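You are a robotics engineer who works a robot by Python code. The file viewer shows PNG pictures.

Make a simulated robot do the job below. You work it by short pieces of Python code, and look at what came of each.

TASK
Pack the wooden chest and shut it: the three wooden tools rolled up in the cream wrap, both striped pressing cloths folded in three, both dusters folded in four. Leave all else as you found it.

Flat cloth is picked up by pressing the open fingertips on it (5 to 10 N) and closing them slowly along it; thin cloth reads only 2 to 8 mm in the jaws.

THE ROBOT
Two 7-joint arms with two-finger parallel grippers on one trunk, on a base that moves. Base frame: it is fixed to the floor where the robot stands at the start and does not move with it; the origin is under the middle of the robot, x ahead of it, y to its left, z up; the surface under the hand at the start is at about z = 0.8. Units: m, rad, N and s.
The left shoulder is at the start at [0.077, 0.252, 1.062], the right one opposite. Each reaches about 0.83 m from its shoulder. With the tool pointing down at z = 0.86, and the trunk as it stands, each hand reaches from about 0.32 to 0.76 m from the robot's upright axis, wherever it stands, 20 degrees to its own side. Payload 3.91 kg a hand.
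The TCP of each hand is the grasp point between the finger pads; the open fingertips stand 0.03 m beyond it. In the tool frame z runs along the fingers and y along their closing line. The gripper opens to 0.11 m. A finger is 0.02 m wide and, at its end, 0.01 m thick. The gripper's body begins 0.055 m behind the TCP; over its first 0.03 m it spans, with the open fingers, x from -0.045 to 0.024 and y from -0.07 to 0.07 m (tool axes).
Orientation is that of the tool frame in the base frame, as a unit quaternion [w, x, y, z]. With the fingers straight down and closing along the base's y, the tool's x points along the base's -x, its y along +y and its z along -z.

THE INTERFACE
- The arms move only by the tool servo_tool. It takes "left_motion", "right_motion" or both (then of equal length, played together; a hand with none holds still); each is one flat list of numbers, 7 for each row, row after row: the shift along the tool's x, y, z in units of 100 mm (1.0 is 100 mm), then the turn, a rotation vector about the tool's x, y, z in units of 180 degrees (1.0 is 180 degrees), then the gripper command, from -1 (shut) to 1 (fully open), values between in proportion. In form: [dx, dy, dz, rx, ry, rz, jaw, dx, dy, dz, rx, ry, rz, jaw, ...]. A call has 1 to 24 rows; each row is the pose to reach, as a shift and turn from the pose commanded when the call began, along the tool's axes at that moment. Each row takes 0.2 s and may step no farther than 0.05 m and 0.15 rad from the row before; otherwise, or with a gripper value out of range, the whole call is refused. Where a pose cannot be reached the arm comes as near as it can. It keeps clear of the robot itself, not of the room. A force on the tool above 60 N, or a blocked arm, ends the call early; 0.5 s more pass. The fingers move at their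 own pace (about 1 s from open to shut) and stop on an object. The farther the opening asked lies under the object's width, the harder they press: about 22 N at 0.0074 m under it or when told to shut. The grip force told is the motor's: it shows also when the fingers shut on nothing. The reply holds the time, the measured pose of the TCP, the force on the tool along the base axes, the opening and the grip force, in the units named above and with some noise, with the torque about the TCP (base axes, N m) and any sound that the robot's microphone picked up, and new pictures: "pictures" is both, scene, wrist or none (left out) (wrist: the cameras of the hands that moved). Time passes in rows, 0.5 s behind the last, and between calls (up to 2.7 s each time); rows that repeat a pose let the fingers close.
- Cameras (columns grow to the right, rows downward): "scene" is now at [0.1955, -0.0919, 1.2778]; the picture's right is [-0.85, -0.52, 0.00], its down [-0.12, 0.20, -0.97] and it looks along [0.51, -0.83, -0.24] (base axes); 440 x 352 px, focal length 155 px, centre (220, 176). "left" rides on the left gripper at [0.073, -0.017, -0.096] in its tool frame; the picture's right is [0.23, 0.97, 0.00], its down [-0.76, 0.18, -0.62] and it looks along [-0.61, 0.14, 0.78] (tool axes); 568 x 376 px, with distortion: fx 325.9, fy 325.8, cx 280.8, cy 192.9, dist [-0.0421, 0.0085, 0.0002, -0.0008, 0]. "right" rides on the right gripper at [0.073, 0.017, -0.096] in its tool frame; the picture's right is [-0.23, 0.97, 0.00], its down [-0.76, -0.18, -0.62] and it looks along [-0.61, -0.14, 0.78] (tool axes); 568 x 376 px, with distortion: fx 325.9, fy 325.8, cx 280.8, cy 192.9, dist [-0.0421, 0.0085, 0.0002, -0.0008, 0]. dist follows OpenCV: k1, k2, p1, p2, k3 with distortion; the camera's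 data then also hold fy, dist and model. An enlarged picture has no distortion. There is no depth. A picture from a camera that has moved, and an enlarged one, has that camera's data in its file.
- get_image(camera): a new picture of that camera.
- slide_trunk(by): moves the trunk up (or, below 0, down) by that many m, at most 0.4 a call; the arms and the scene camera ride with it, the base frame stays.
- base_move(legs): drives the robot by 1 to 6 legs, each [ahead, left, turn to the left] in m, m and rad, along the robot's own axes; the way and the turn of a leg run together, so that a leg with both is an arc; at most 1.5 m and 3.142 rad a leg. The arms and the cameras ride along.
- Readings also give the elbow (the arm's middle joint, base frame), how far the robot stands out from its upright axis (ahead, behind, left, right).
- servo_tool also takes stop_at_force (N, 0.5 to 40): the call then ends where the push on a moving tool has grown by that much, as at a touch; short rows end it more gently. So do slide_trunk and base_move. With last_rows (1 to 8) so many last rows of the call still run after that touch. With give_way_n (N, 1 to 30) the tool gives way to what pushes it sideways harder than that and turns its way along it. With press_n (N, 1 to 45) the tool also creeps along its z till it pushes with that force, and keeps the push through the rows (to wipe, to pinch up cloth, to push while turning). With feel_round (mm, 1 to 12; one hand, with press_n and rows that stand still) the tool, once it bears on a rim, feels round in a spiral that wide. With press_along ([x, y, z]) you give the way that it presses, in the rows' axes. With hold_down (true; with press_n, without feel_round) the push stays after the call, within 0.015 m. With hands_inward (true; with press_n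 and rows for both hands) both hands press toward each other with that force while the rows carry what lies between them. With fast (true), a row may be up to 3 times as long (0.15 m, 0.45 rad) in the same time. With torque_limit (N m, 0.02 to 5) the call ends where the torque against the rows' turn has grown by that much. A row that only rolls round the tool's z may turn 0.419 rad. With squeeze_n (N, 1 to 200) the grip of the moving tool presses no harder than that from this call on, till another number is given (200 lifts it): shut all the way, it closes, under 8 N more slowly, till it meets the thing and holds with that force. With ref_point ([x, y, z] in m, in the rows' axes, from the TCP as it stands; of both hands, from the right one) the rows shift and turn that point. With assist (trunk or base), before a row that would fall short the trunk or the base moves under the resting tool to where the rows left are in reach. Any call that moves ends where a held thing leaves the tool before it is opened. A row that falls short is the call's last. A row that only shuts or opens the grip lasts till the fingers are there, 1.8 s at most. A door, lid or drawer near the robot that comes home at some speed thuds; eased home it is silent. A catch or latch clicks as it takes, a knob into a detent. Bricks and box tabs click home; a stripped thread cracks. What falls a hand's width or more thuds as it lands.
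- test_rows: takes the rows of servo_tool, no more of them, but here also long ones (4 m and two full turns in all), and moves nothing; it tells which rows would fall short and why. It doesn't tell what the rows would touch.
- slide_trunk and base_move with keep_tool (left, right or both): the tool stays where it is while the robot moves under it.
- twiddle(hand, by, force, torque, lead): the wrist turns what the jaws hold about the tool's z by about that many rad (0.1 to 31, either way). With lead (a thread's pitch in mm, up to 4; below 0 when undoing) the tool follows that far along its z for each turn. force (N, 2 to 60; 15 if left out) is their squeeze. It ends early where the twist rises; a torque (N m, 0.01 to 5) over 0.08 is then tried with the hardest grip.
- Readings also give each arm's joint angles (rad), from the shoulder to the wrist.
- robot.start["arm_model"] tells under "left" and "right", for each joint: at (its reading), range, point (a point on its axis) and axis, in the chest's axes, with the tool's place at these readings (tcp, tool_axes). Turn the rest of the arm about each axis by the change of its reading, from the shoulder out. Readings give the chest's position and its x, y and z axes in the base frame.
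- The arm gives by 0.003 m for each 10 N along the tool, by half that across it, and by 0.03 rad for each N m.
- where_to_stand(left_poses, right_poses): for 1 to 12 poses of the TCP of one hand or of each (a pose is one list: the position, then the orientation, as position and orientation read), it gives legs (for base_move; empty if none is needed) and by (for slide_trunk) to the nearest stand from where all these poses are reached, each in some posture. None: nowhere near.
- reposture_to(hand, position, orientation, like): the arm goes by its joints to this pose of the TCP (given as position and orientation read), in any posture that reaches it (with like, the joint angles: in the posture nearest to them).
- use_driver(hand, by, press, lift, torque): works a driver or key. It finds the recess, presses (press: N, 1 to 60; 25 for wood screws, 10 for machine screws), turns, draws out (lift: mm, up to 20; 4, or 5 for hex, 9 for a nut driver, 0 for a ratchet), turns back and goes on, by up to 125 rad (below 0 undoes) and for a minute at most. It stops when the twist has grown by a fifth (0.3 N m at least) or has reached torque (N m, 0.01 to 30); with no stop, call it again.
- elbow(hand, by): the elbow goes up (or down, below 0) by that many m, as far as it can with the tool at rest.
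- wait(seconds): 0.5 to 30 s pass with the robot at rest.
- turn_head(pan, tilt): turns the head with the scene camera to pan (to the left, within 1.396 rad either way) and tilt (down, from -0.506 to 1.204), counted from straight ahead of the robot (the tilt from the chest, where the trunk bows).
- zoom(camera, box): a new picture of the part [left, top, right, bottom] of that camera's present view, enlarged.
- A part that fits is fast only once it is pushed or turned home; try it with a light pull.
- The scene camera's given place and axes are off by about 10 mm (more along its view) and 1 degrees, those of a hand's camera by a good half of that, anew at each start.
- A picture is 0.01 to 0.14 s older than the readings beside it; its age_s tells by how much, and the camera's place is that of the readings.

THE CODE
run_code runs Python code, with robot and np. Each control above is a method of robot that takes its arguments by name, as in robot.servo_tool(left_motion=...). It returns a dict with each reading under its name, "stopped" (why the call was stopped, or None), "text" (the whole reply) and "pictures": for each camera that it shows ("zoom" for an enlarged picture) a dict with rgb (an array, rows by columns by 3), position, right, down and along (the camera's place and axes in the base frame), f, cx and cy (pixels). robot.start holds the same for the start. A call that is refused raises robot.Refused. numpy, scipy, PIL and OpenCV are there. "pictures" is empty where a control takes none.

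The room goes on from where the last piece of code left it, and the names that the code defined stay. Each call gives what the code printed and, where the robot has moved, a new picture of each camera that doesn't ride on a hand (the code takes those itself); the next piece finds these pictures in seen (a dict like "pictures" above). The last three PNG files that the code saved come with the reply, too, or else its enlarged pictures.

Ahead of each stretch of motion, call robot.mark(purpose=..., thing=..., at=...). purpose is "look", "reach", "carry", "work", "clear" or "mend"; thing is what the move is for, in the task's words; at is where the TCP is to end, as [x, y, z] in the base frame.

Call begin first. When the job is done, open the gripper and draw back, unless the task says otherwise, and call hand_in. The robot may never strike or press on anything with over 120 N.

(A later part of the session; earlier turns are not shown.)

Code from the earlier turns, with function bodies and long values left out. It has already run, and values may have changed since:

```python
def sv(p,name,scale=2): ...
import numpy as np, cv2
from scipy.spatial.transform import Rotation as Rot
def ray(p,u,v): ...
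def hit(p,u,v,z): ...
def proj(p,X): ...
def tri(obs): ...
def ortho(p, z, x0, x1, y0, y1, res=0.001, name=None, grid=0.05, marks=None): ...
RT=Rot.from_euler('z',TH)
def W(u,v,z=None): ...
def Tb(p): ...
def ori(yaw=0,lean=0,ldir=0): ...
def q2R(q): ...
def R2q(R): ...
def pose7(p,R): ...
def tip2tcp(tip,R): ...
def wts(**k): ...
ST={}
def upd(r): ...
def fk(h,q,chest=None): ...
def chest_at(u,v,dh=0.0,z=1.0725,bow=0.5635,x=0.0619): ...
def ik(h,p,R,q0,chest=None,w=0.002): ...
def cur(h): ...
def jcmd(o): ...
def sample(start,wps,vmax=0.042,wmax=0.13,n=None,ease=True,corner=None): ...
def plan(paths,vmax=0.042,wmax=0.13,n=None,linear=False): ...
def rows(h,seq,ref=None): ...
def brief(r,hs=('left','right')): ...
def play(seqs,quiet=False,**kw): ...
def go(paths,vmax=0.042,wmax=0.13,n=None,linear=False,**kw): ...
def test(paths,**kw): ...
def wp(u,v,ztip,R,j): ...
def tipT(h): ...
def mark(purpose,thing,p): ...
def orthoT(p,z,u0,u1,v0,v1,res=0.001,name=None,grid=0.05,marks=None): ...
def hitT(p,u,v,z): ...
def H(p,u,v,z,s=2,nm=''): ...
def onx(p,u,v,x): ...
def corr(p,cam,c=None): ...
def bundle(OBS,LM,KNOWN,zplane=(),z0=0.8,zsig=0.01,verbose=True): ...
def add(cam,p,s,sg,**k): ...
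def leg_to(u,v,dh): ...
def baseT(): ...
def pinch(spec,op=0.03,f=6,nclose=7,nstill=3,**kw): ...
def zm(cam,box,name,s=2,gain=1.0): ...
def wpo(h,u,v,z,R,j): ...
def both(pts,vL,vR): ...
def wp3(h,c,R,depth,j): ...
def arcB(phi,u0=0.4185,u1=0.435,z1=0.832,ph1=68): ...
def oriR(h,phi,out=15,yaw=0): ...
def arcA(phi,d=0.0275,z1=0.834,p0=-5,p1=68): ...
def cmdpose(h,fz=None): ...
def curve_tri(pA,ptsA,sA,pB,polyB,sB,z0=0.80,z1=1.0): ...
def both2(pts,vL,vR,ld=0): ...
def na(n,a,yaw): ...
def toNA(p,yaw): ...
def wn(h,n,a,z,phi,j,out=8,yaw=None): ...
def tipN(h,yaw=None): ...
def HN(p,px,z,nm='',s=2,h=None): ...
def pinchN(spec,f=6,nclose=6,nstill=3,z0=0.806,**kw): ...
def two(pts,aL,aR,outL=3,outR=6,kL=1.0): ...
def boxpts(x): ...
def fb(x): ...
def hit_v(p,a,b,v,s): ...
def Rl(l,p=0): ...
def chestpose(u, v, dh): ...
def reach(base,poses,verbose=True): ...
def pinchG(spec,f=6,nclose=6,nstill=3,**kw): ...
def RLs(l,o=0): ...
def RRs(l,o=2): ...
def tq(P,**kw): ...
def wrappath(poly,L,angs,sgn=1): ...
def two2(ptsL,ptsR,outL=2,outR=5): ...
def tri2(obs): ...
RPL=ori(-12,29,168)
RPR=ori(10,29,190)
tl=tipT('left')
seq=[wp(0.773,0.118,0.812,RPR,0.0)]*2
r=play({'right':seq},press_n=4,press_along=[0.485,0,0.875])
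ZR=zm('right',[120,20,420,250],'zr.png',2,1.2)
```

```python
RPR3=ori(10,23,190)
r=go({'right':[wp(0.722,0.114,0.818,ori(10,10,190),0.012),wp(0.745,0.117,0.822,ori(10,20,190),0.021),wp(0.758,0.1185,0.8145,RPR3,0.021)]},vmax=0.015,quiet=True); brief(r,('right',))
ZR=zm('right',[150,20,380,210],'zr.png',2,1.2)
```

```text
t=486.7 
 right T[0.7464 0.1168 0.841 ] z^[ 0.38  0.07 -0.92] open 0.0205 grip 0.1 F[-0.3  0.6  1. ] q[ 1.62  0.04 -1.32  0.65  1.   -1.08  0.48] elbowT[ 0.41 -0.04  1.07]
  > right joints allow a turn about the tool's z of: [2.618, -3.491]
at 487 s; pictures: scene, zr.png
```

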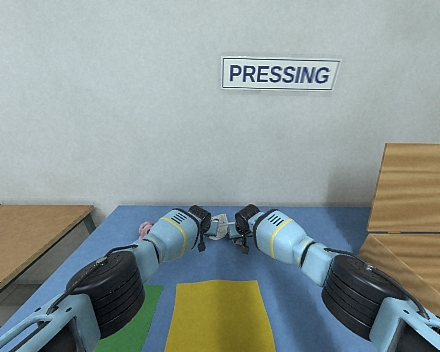

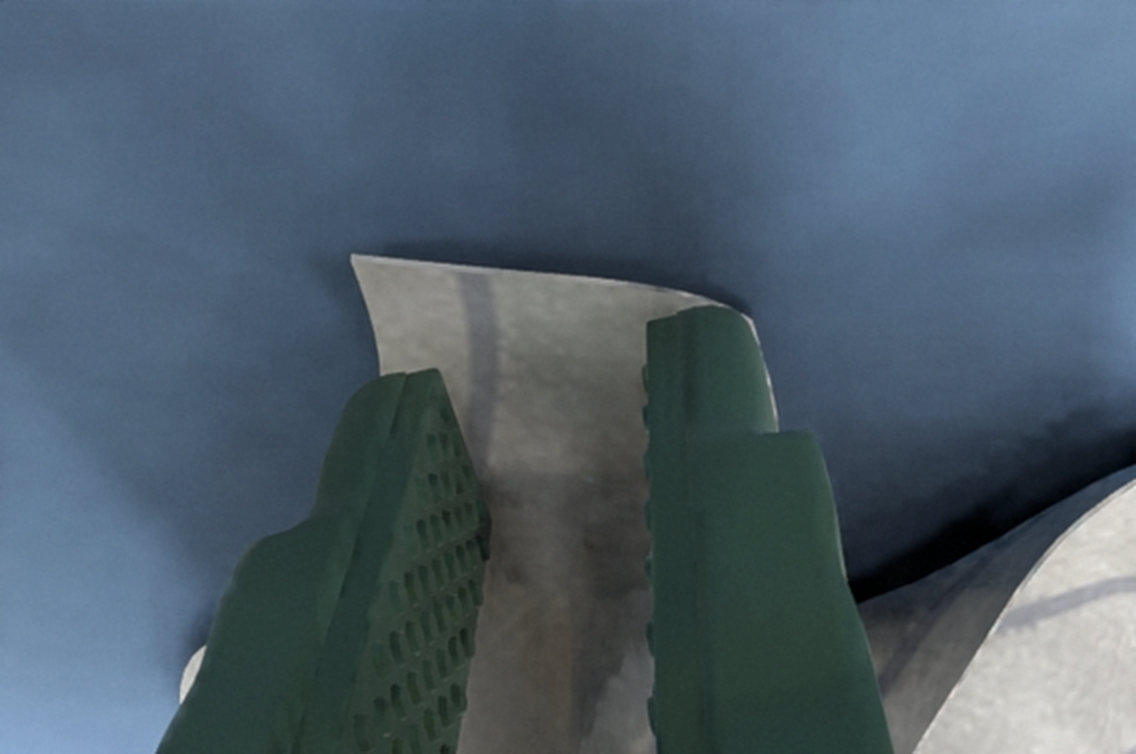

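```python
u0,v0=0.7625,0.1165
seq=[wp(u0,v0,0.8115,RPR3,0.021)]*4
for k in np.linspace(0,1,8)[1:]:
    seq.append(wp(u0-0.053*k,v0-0.008*k,0.8115-0.0034*k,ori(10,23-19*k,190),0.021))
RPR2=ori(10,4,190); u1,v1=u0-0.053,v0-0.008
seq+= [wp(u1,v1,0.8081,RPR2,0.021)]
for k in np.linspace(0,1,7)[1:]: seq.append(wp(u1,v1+0.002*k,0.8081,RPR2,0.021*(1-k)))
seq.append(seq[-1])
test({'right':seq[-3:]})
r=play({'right':seq},press_n=6,press_along=RPR3.inv().apply([0,0,-1]).tolist()); print(tipT('right'))
ZR=zm('right',[150,20,380,210],'zr.png',2,1.2)
```

```text
N 3 every row is in reach
t=496.1 
 right T[0.7074 0.1088 0.8363] z^[ 0.07  0.   -1.  ] open 0.0000 grip 9.8 F[ 0.2 -1.7  4.7] q[ 1.69 -0.18 -1.24  0.19  1.13 -1.3   0.19] elbowT[0.41 0.03 1.1 ]
  > right joints allow a turn about the tool's z of: [2.793, -3.142]
 rows 19 err 0.0022
[0.70960663 0.1089848  0.80637877]
at 496 s; pictures: scene, zr.png
```

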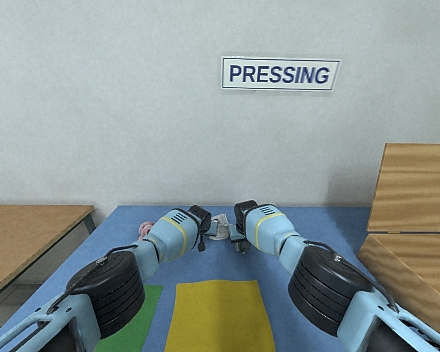

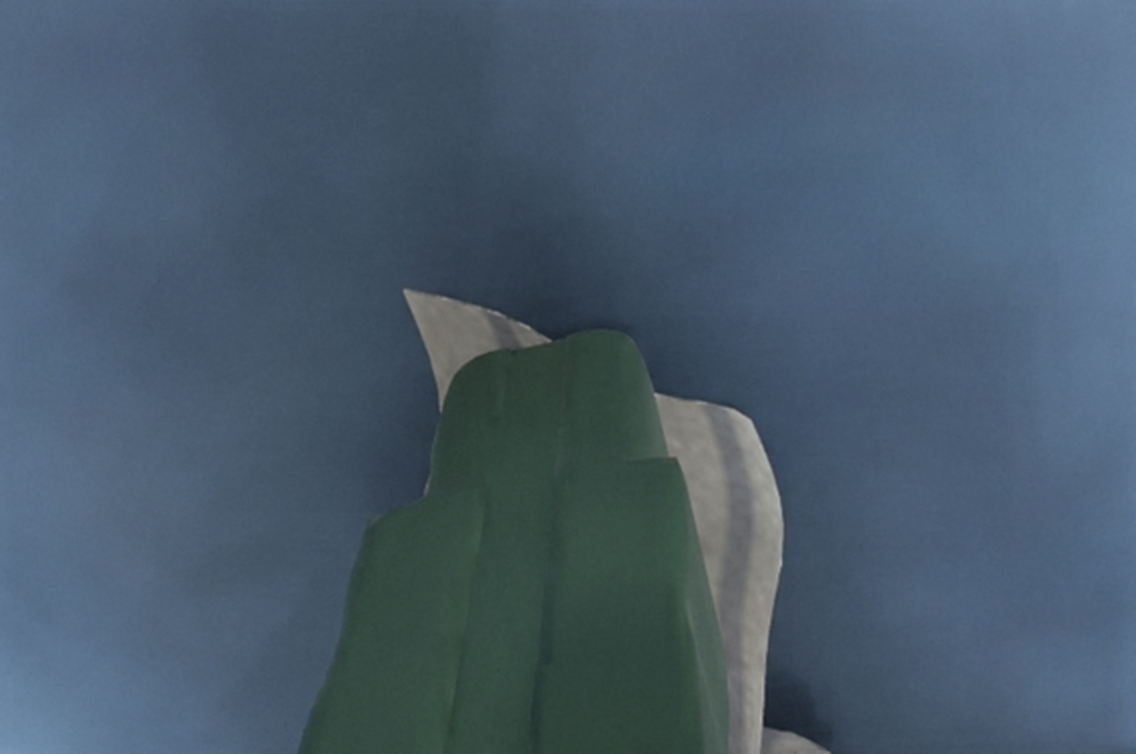

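```python
for nm,px in [('A',(404,290)),('near edge',(550,341)),('near edge2',(660,393)),('near edge3',(745,415)),('side',(441,408)),('side2',(424,497))]: H(ZR,px[0],px[1],0.8065,2,nm)
print(RT.inv().apply(Rot.from_quat(np.roll(ST['right_orientation'],-1)).apply(np.eye(3))).round(3))
ZL=zm('left',[0,0,200,170],'zl.png',2)
ZS=zm('scene',[215,215,263,254],'zs.png',s=2.5,gain=1.1)
```

```text
A [0.6927 0.0946 0.8065]
near edge [0.6989 0.1082 0.8065]
near edge2 [0.7054 0.119  0.8065]
near edge3 [0.7086 0.1278 0.8065]
side [0.7058 0.0961 0.8065]
side2 [0.7167 0.0926 0.8065]
[[-0.983 -0.169 -0.072]
 [-0.169  0.986 -0.008]
 [ 0.072  0.005 -0.997]]
at 496 s; pictures: zl.png, zs.png
```

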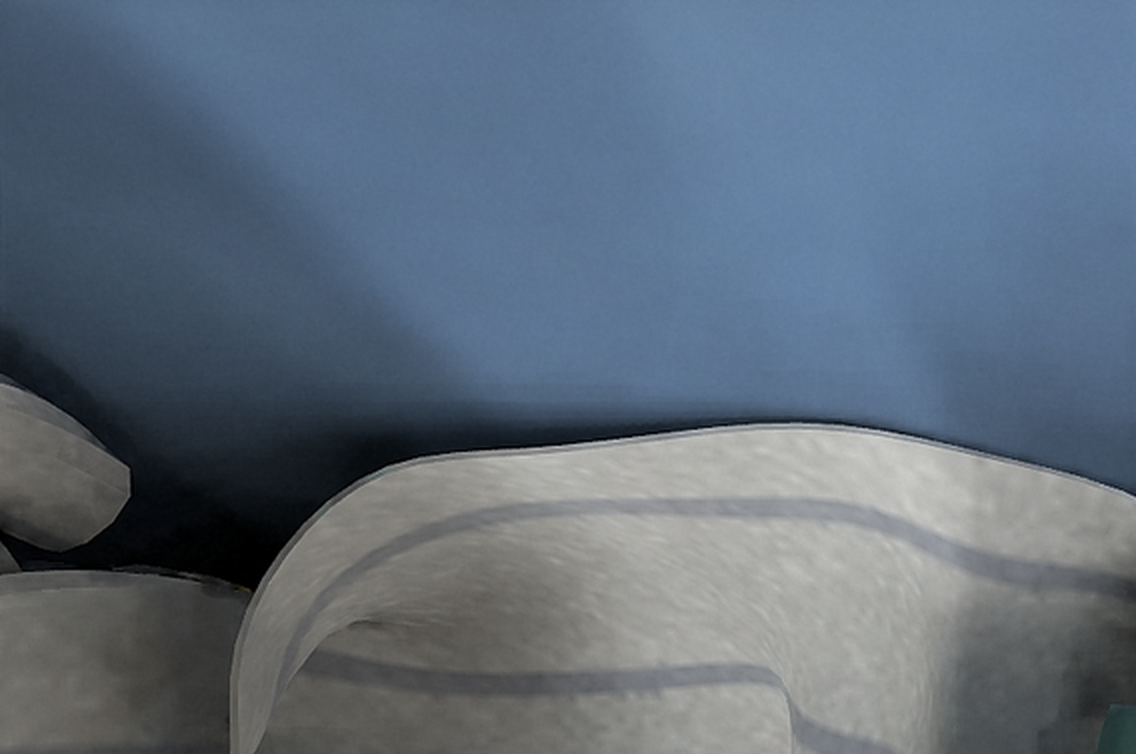

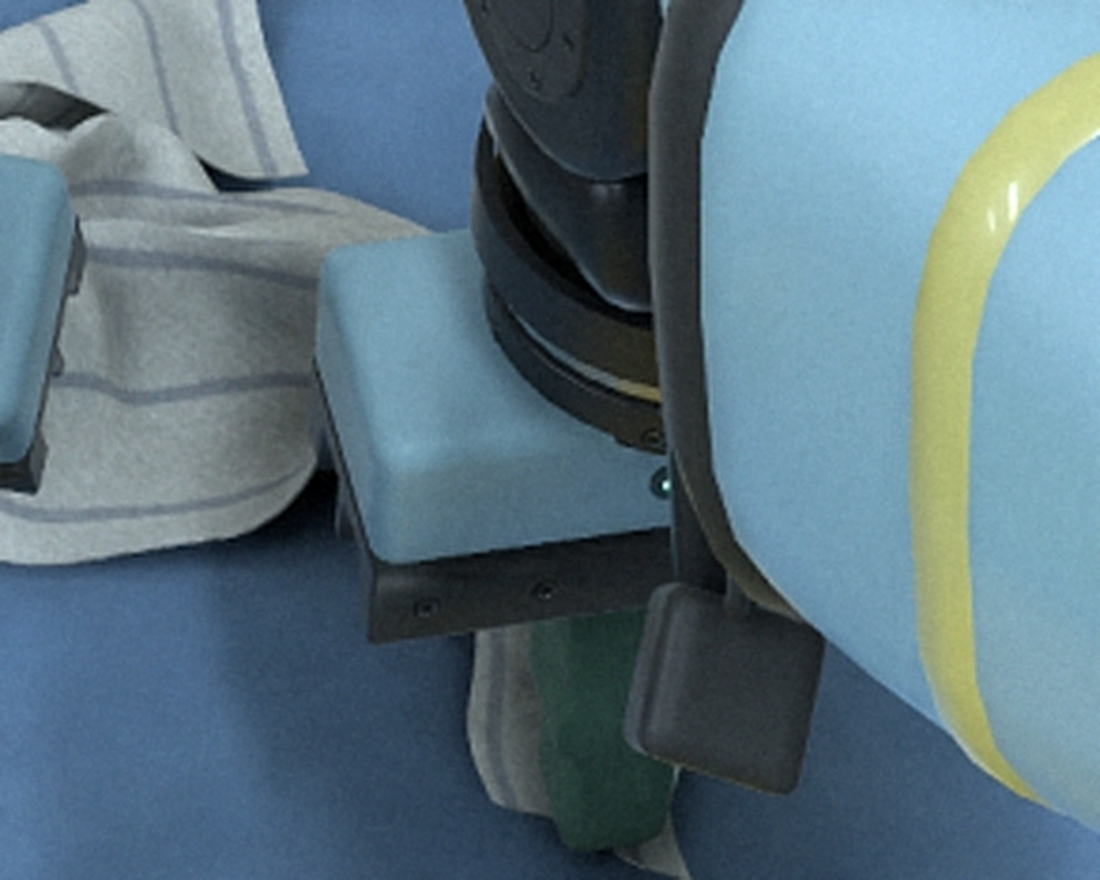

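```python
RPR4=ori(-22,12,158)
Pm=[wp(0.708,0.108,0.814,ori(0,7,180),0.008),wp(0.712,0.107,0.816,ori(-16,11,164),0.018),wp(0.7155,0.1065,0.8125,RPR4,0.018)]
t=test({'right':Pm+[wp(0.717,0.1065,0.804,RPR4,0.018)]})
if 'every row' in t['text']:
    r=go({'right':Pm},vmax=0.01,quiet=True); brief(r,('right',))
    ZR=zm('right',[150,20,380,210],'zr.png',2,1.2)
```

```text
N 5 every row is in reach
t=497.7 
 right T[0.7093 0.1104 0.8401] z^[ 0.19 -0.07 -0.98] open 0.0179 grip 0.1 F[-0.4  0.5  1. ] q[ 1.61 -0.   -1.25  0.63  0.94 -1.35  1.02] elbowT[ 0.41 -0.03  1.07]
  > right joints allow a turn about the tool's z of: [2.094, -4.014]
at 498 s; pictures: scene, zr.png
```

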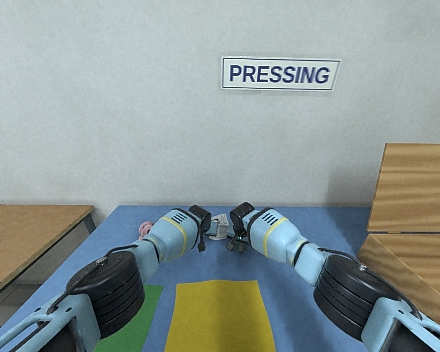

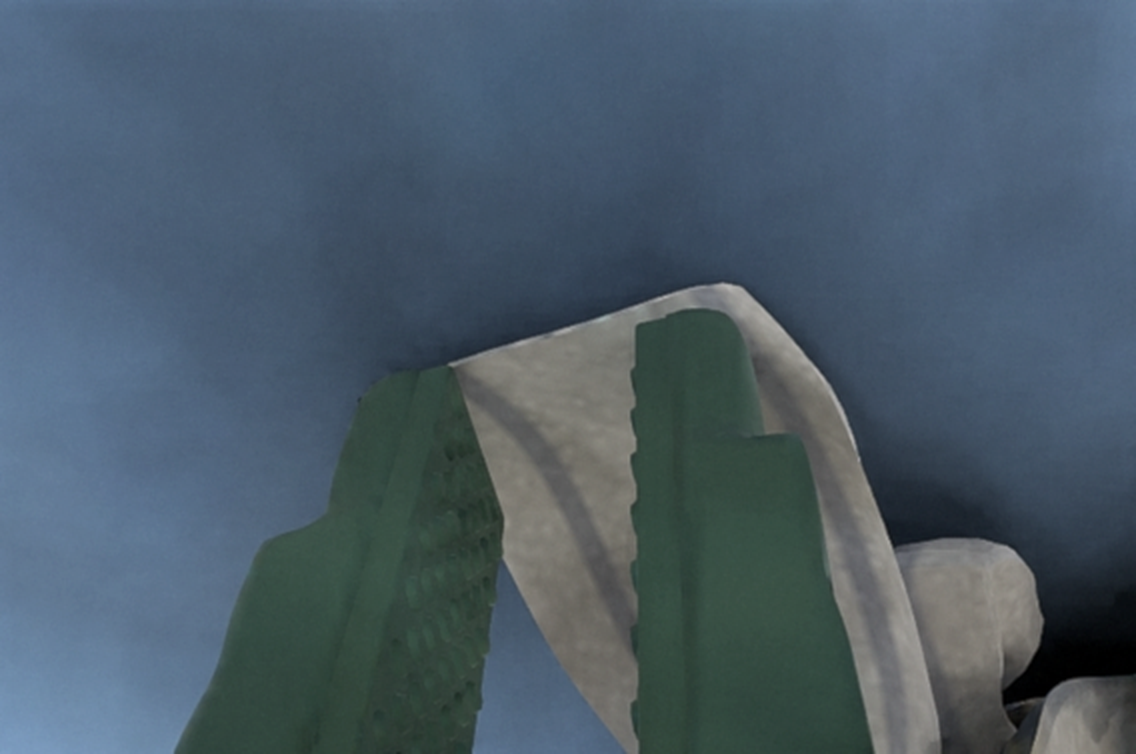

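```python
for nm,px in [('near',(450,366)),('near2',(600,318)),('near3',(722,284)),('side',(503,558)),('side2',(570,665)),('side3',(636,752)),('left',(835,395))]: H(ZR,px[0],px[1],0.8065,2,nm)
t=tipT('right'); 
for s in (-1,1): print(t+RT.inv().apply(RPR4.apply([0.01,s*0.009,0])))
ZS=zm('scene',[215,215,263,254],'zs.png',s=2.5,gain=1.1)
```

```text
near [0.7034 0.1022 0.8065]
near2 [0.7081 0.1181 0.8065]
near3 [0.7122 0.1301 0.8065]
side [0.7284 0.089  0.8065]
side2 [0.7494 0.0834 0.8065]
side3 [0.771  0.0793 0.8065]
left [0.7313 0.1328 0.8065]
[0.70263156 0.10362061 0.80865843]
[0.70937448 0.12030992 0.80865843]
at 498 s; pictures: zs.png
```

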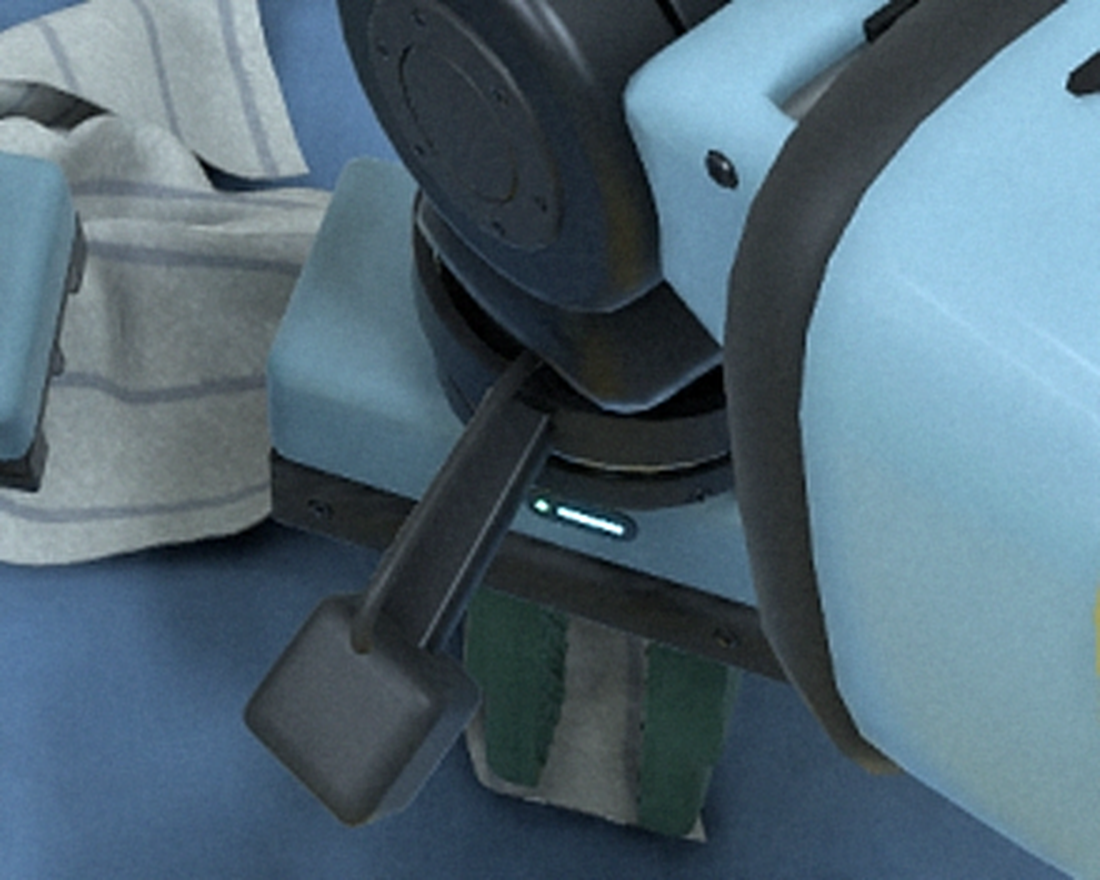

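```python
r=play({'right':[wp(0.722,0.1035,0.812,RPR4,0.019),wp(0.722,0.1035,0.8095,RPR4,0.019)]},quiet=True)
r=pinchG({'right':(0.722,0.1035,RPR4,0.019,(0.001,0.002))},f=7,nstill=4,press_along=RPR4.inv().apply([0,0,-1]).tolist())
print(tipT('right'))
ZR=zm('right',[150,20,380,210],'zr.png',2,1.2)
```

```text
t=507.1 
 right T[0.7176 0.1074 0.8371] z^[ 0.19 -0.08 -0.98] open 0.0000 grip 17.6 F[-0.7  0.2  6.8] q[ 1.63 -0.06 -1.24  0.49  0.94 -1.31  0.95] elbowT[ 0.41 -0.01  1.08]
  > right joints allow a turn about the tool's z of: [2.094, -4.014]
 rows 11 err 0.0014
[0.72337907 0.10515243 0.80775927]
at 507 s; pictures: scene, zr.png
```

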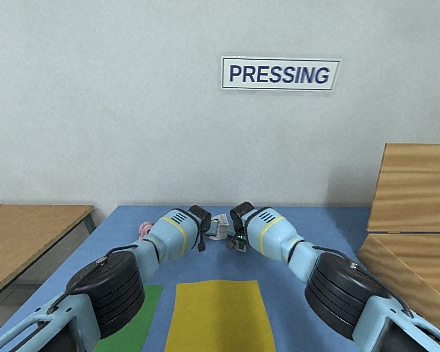

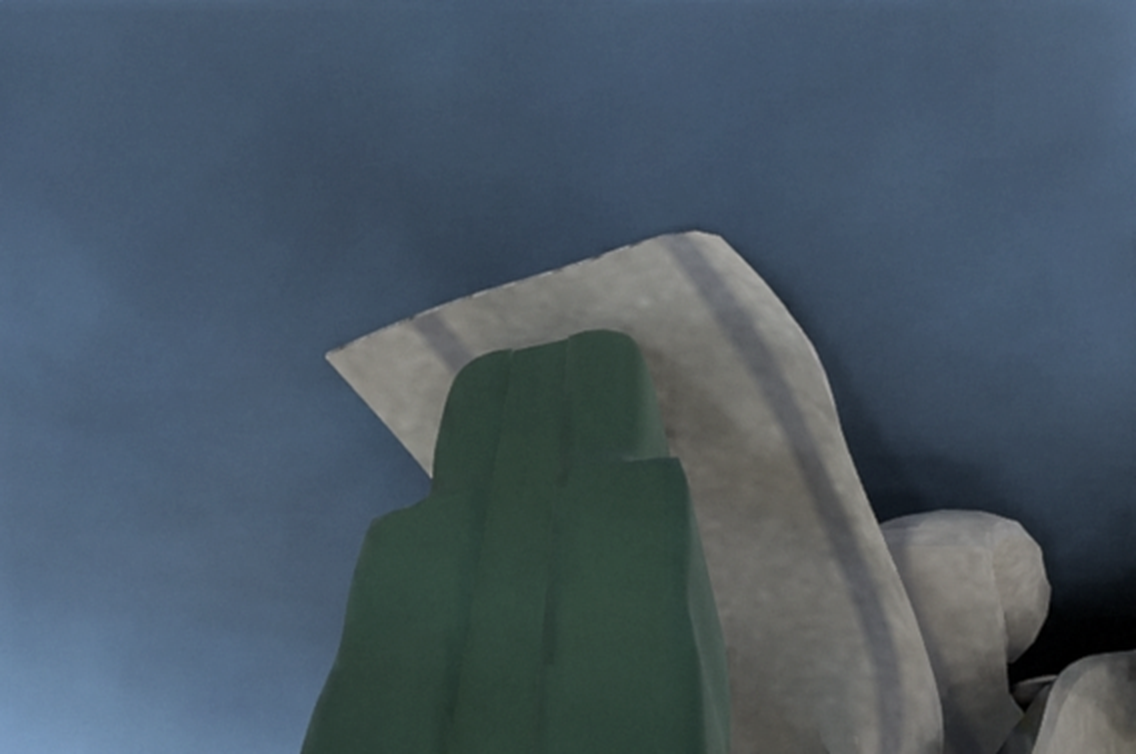

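```python
t0=tipT('right')
seq=[wp(*t0,RPR4,0.005)]*2
for k in np.linspace(0,1,7)[1:]:
    seq.append(wp(t0[0]-0.046*k,t0[1]+0.0*k,t0[2]-0.0017*k,ori(-22,12-10*k,158),0.005))
r=play({'right':seq},press_n=5,press_along=RPR4.inv().apply([0,0,-1]).tolist()); t1=tipT('right'); print(t1)
RD=ori(-62)
r=go({'right':[wp(t1[0],t1[1],0.815,ori(-26,1,158),0.012),wp(t1[0]+0.002,t1[1]+0.002,0.818,RD,0.032)]},quiet=True); brief(r,('right',))
ZR=zm('right',[150,20,380,210],'zr.png',2,1.2)
ZS=zm('scene',[215,220,263,259],'zs.png',s=2.5,gain=1.1)
```

```text
t=509.1 
 right T[0.6768 0.106  0.8359] z^[ 0.03 -0.02 -1.  ] open 0.0042 grip 0.0 F[1.3 0.3 3.8] q[ 1.58  0.04 -1.18  0.7   1.01 -1.49  0.99] elbowT[ 0.41 -0.04  1.06]
  > right joints allow a turn about the tool's z of: [2.094, -4.014]
 rows 8 err 0.0007
[0.67781399 0.10544841 0.80592118]
t=510.8 
 right T[0.6793 0.107  0.8477] z^[-0.  0. -1.] open 0.0321 grip 0.0 F[-0.3 -0.1  0.9] q[ 1.58  0.   -1.07  0.64  0.96 -1.54  1.63] elbowT[ 0.41 -0.03  1.07]
  > right joints allow a turn about the tool's z of: [1.396, -4.712]
at 511 s; pictures: scene, zr.png, zs.png
```

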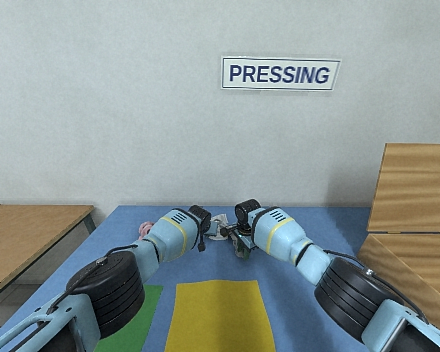

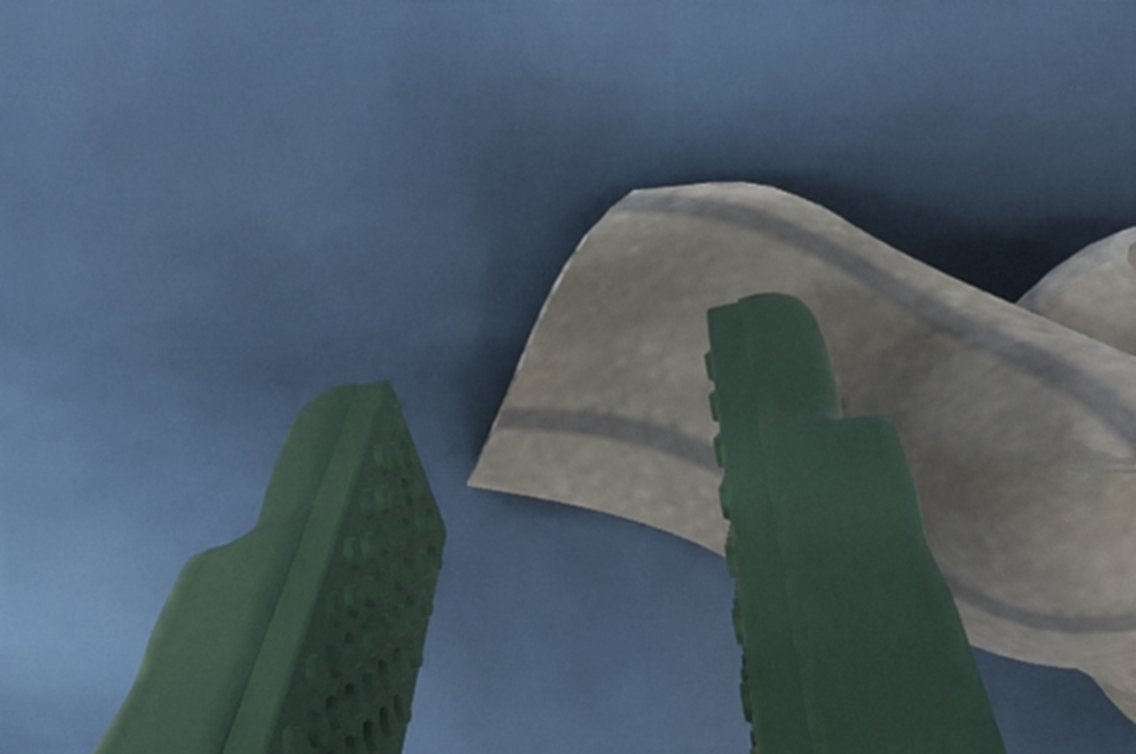

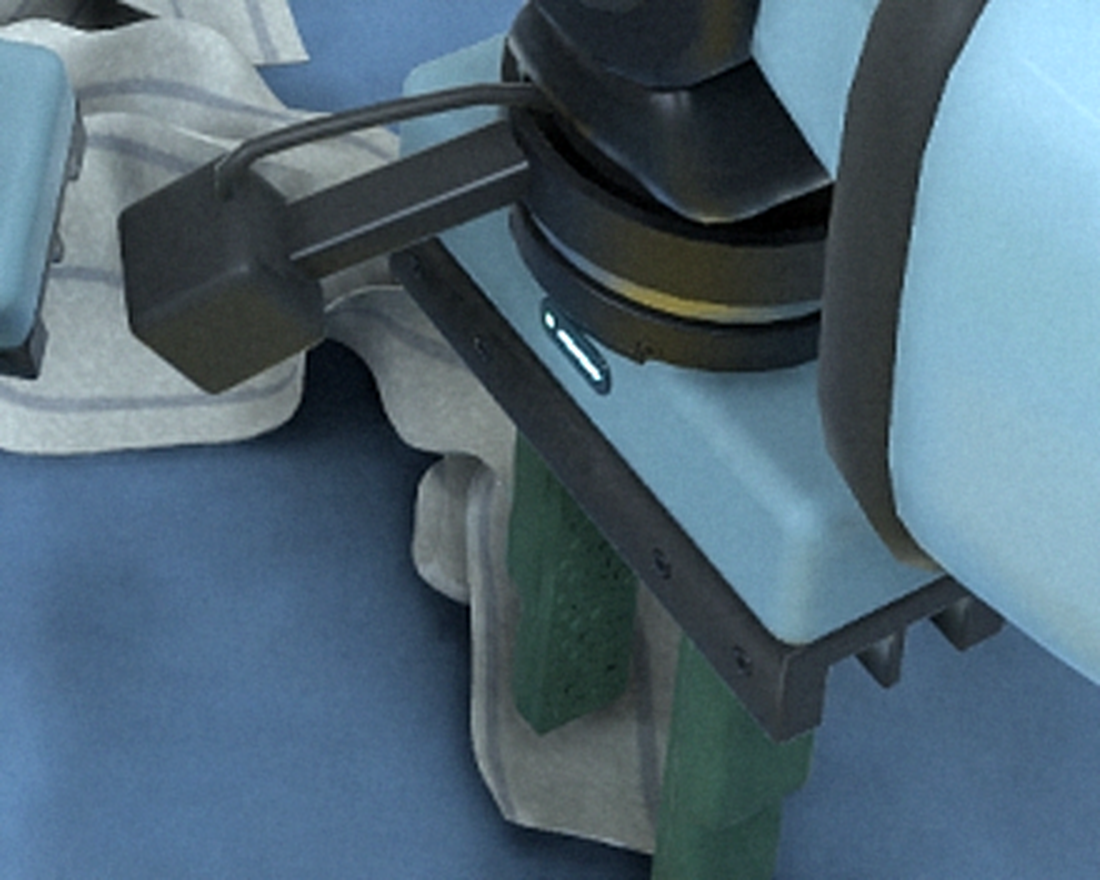

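```python
for z in (0.807,0.811):
  for nm,px in [('A',(468,485)),('near',(550,295)),('near2',(635,190)),('side',(600,512)),('side2',(722,553)),('side3',(970,645)),('left',(770,185)),('left2',(1000,295))]: H(ZR,px[0],px[1],z,2,nm)
print(tri2([(ZR,635,190,2),(ZS,508,818,2.5)]), tri2([(ZR,505,418,2),(ZS,648,850,2.5)]))
print(tipT('right'))
```

```text
A [0.6703 0.0929 0.807 ]
near [0.6744 0.118  0.807 ]
near2 [0.6802 0.1309 0.807 ]
side [0.6862 0.0935 0.807 ]
side2 [0.7022 0.0918 0.807 ]
side3 [0.7376 0.0868 0.807 ]
left [0.6933 0.135  0.807 ]
left2 [0.7208 0.1307 0.807 ]
A [0.6702 0.0953 0.811 ]
near [0.6742 0.1196 0.811 ]
near2 [0.6799 0.1321 0.811 ]
side [0.6857 0.0958 0.811 ]
side2 [0.7012 0.0942 0.811 ]
side3 [0.7355 0.0893 0.811 ]
left [0.6925 0.1361 0.811 ]
left2 [0.7193 0.1319 0.811 ]
(array([0.6801, 0.1319, 0.7992]), [0.0032, 0.0032]) (array([0.6708, 0.1073, 0.8064]), [0.0048, 0.0048])
[0.67928953 0.10706767 0.81770012]
at 511 s; pictures: none, as the robot has not moved
```

```python
RD=ori(-55)
r=go({'right':[wp(0.688,0.1085,0.816,RD,0.032),wp(0.6913,0.109,0.809,RD,0.032)]},vmax=0.008,quiet=True); brief(r,('right',))
r=pinchG({'right':(0.6913,0.109,RD,0.032,(0,0))},f=7,nstill=4,nclose=9)
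print(tipT('right'))
ZR=zm('right',[150,20,380,210],'zr.png',2,1.2)
```

```text
t=511.9 
 right T[0.691  0.1093 0.8381] z^[-0.  0. -1.] open 0.0321 grip 0.1 F[-0.7  0.1  1.8] q[ 1.64 -0.11 -1.07  0.36  0.96 -1.44  1.39] elbowT[0.41 0.   1.08]
  > right joints allow a turn about the tool's z of: [1.745, -4.363]
t=515.9 
 right T[0.6923 0.1085 0.8359] z^[ 0. -0. -1.] open 0.0000 grip 17.7 F[-0.2  0.4  6.4] q[ 1.64 -0.12 -1.07  0.34  0.96 -1.43  1.38] elbowT[0.41 0.01 1.09]
  > right joints allow a turn about the tool's z of: [1.745, -4.363]
 rows 14 err 0.0025
[0.69249281 0.10841835 0.8059006 ]
at 516 s; pictures: scene, zr.png
```

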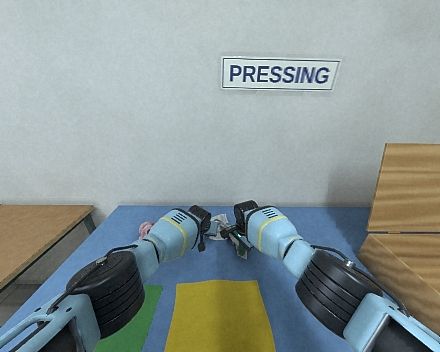

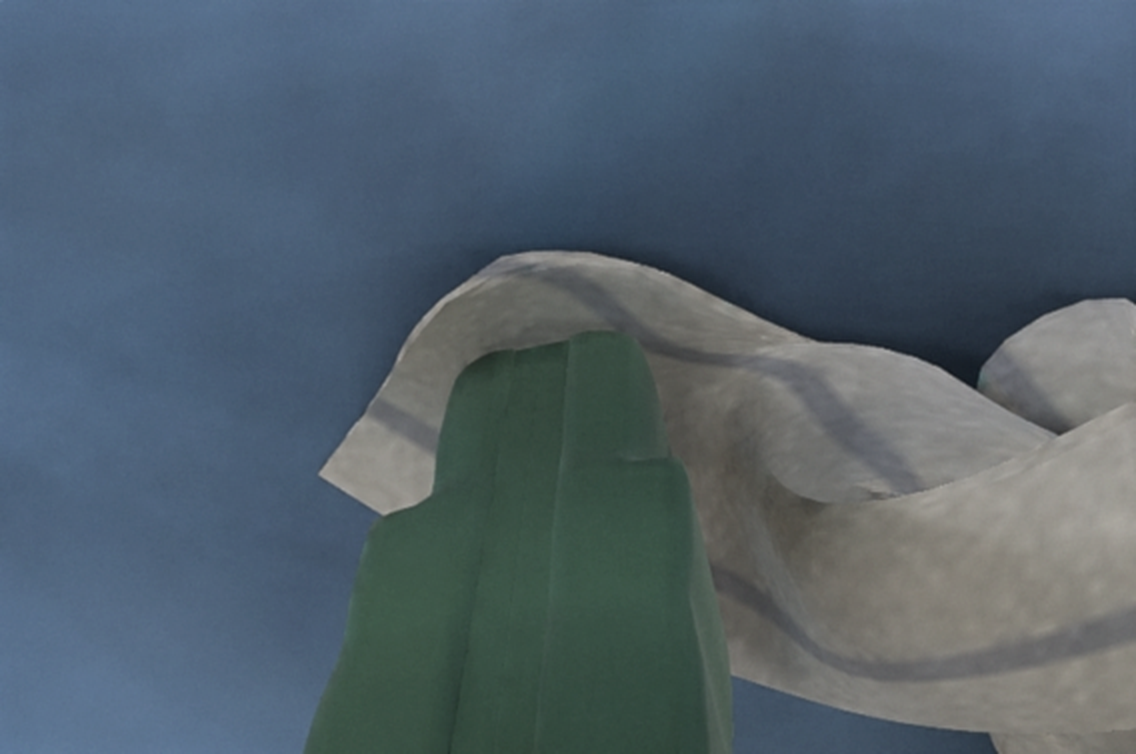

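```python
tl=tipT('left'); tr=tipT('right')
RLh=ori(-25,45,165)
RRh=oriR('right',15,55,0)
PL_=[wp(tl[0]-0.003,tl[1],0.84,RPL,0),wp(0.76,0.265,0.93,ori(-14,31,168),0),wp(0.72,0.26,1.05,ori(-18,36,167),0),wp(0.685,0.255,1.16,ori(-22,41,166),0),wp(0.665,0.25,1.25,RLh,0)]
PR_=[wp(0.69,0.105,0.835,ori(-50),0.03),wp(0.66,0.05,0.875,ori(-15,10,230),0.045),wp(0.64,0.0,0.91,ori(25,25,245),0.05),wp(0.63,-0.01,0.935,ori(62,42,252),0.05),wp(0.63,0.0,0.95,RRh,0.05)]
print(RT.inv().apply(RRh.apply(np.eye(3))).round(2))
mark('work','grey striped pressing cloth',PL_[-1][0])
t=test({'left':PL_,'right':PR_},vmax=0.035,wmax=0.14)
```

```text
[[ 0.21 -0.57 -0.79]
 [-0.97  0.   -0.26]
 [ 0.15  0.82 -0.55]]
N 21 every row is in reach
at 516 s; pictures: scene
```

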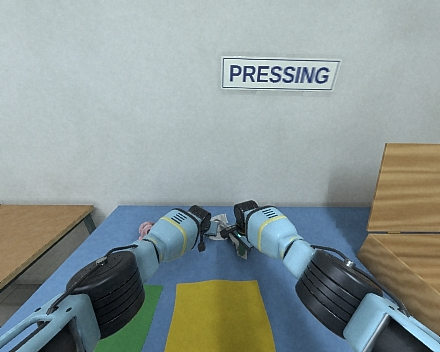

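```python
r=go({'left':PL_,'right':PR_},vmax=0.035,wmax=0.14,quiet=True); brief(r)
ZS=zm('scene',[130,120,310,300],'zs.png',s=3,gain=1.1)
ZR=zm('right',[0,0,568,376],'zr.png',2,1.1)
```

```text
t=521.3 
 left T[0.6472 0.2549 1.27  ] z^[ 0.68 -0.18 -0.71] open 0.0021 grip 22.8 F[ 1.2 -3.  -2.6] q[ 2.18  0.35 -1.17  1.51  1.14 -1.55  0.65] elbowT[0.4  0.54 1.26]
 right T[ 0.626  -0.0253  0.9643] z^[ 0.15  0.82 -0.55] open 0.0490 grip 0.1 F[-0.  -0.3  0.7] q[ 1.23  0.71 -0.65  1.38  1.81 -1.28 -1.39] elbowT[ 0.3  -0.26  1.02]
  > left joints allow a turn about the tool's z of: [3.665, -2.793]
  > right joints allow a turn about the tool's z of: [4.538, -1.571]
at 523 s; pictures: scene, zs.png, zr.png
```

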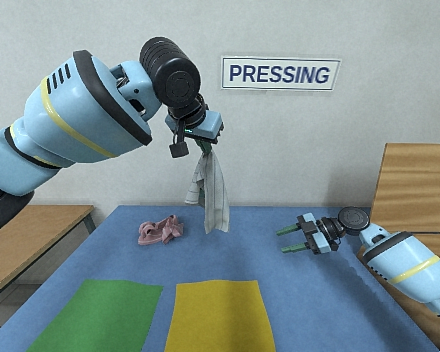

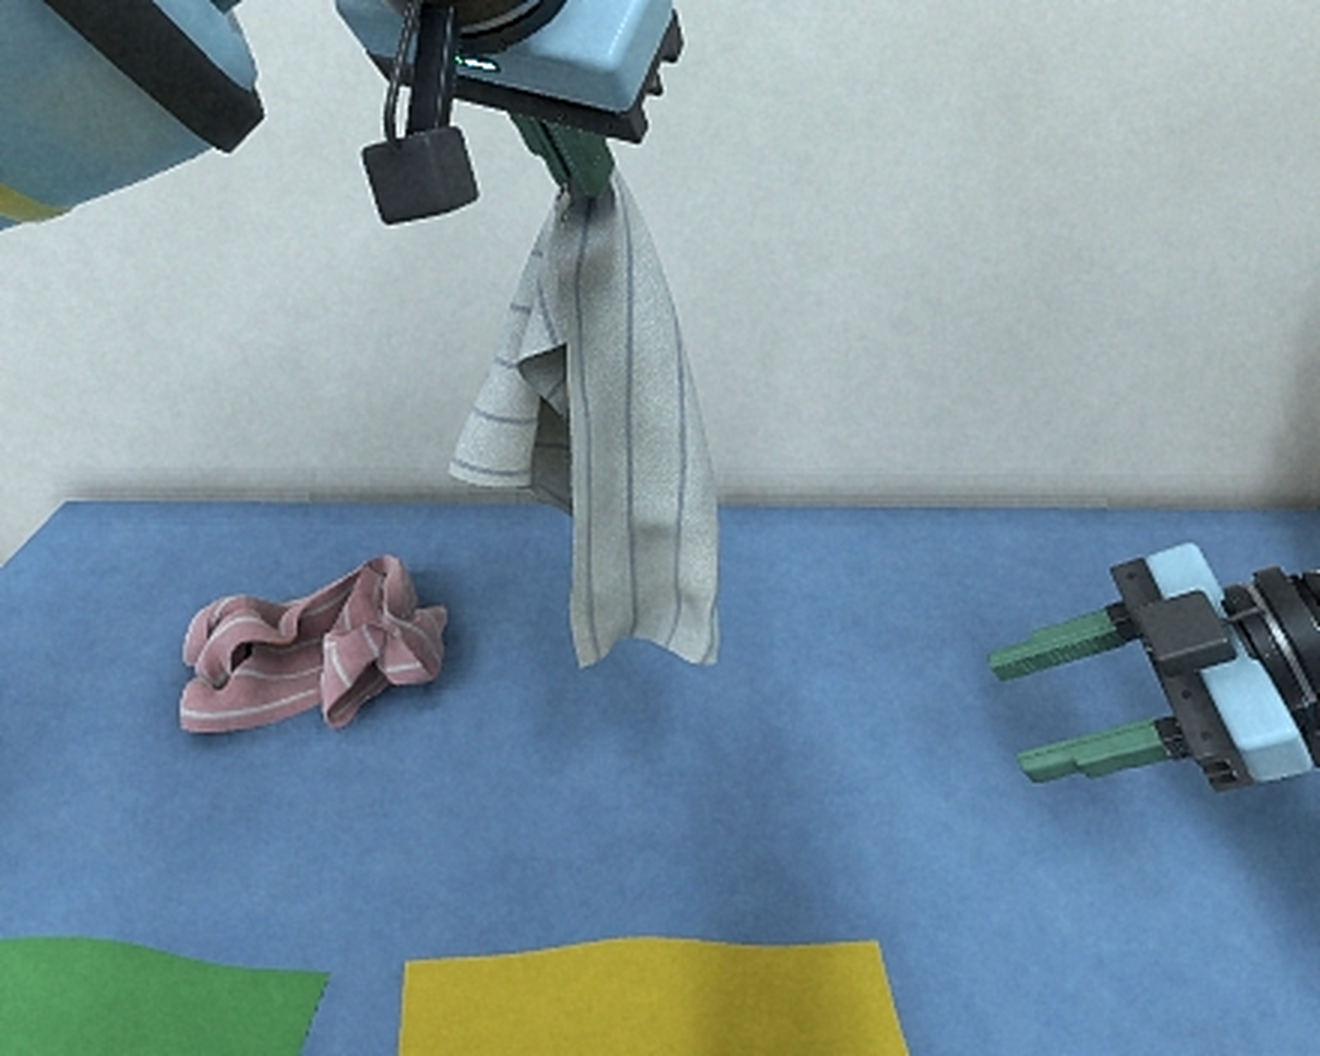

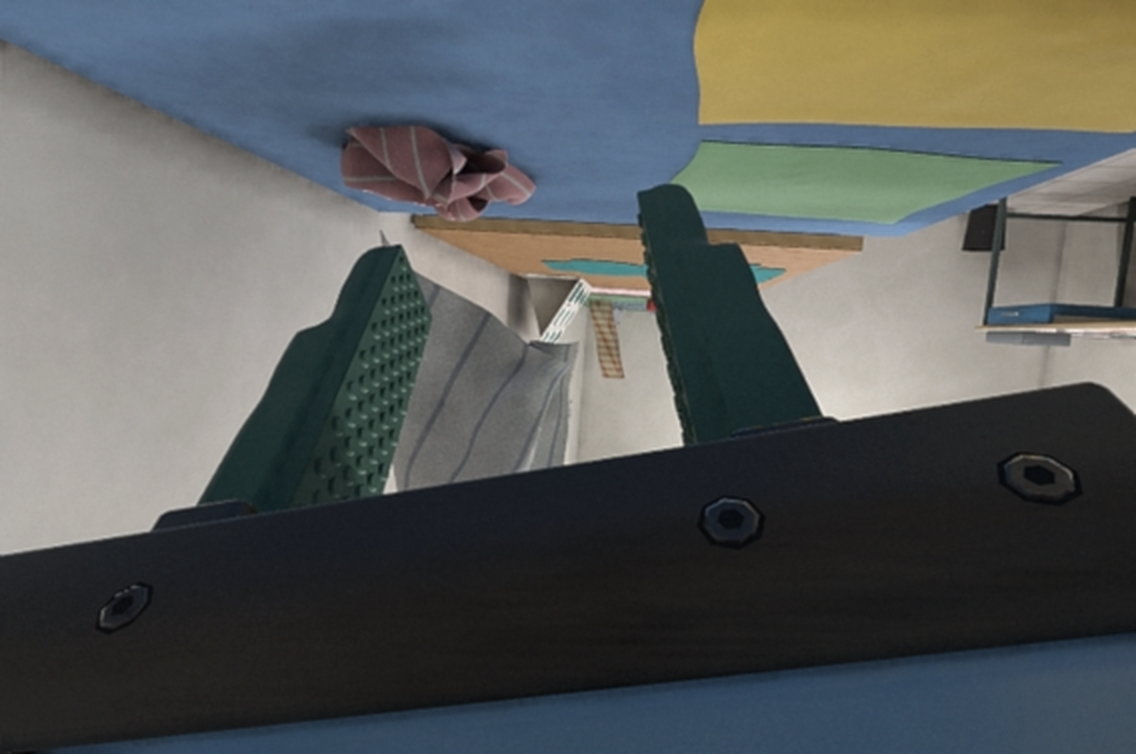

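```python
ZS=zm('scene',[160,140,260,240],'zs.png',s=3,gain=1.1)
ZR=zm('right',[170,100,320,260],'zr.png',2,1.2)
ZL=zm('left',[0,0,568,376],'zl.png',2,1.0)
```

```text
at 523 s; pictures: zs.png, zr.png, zl.png
```

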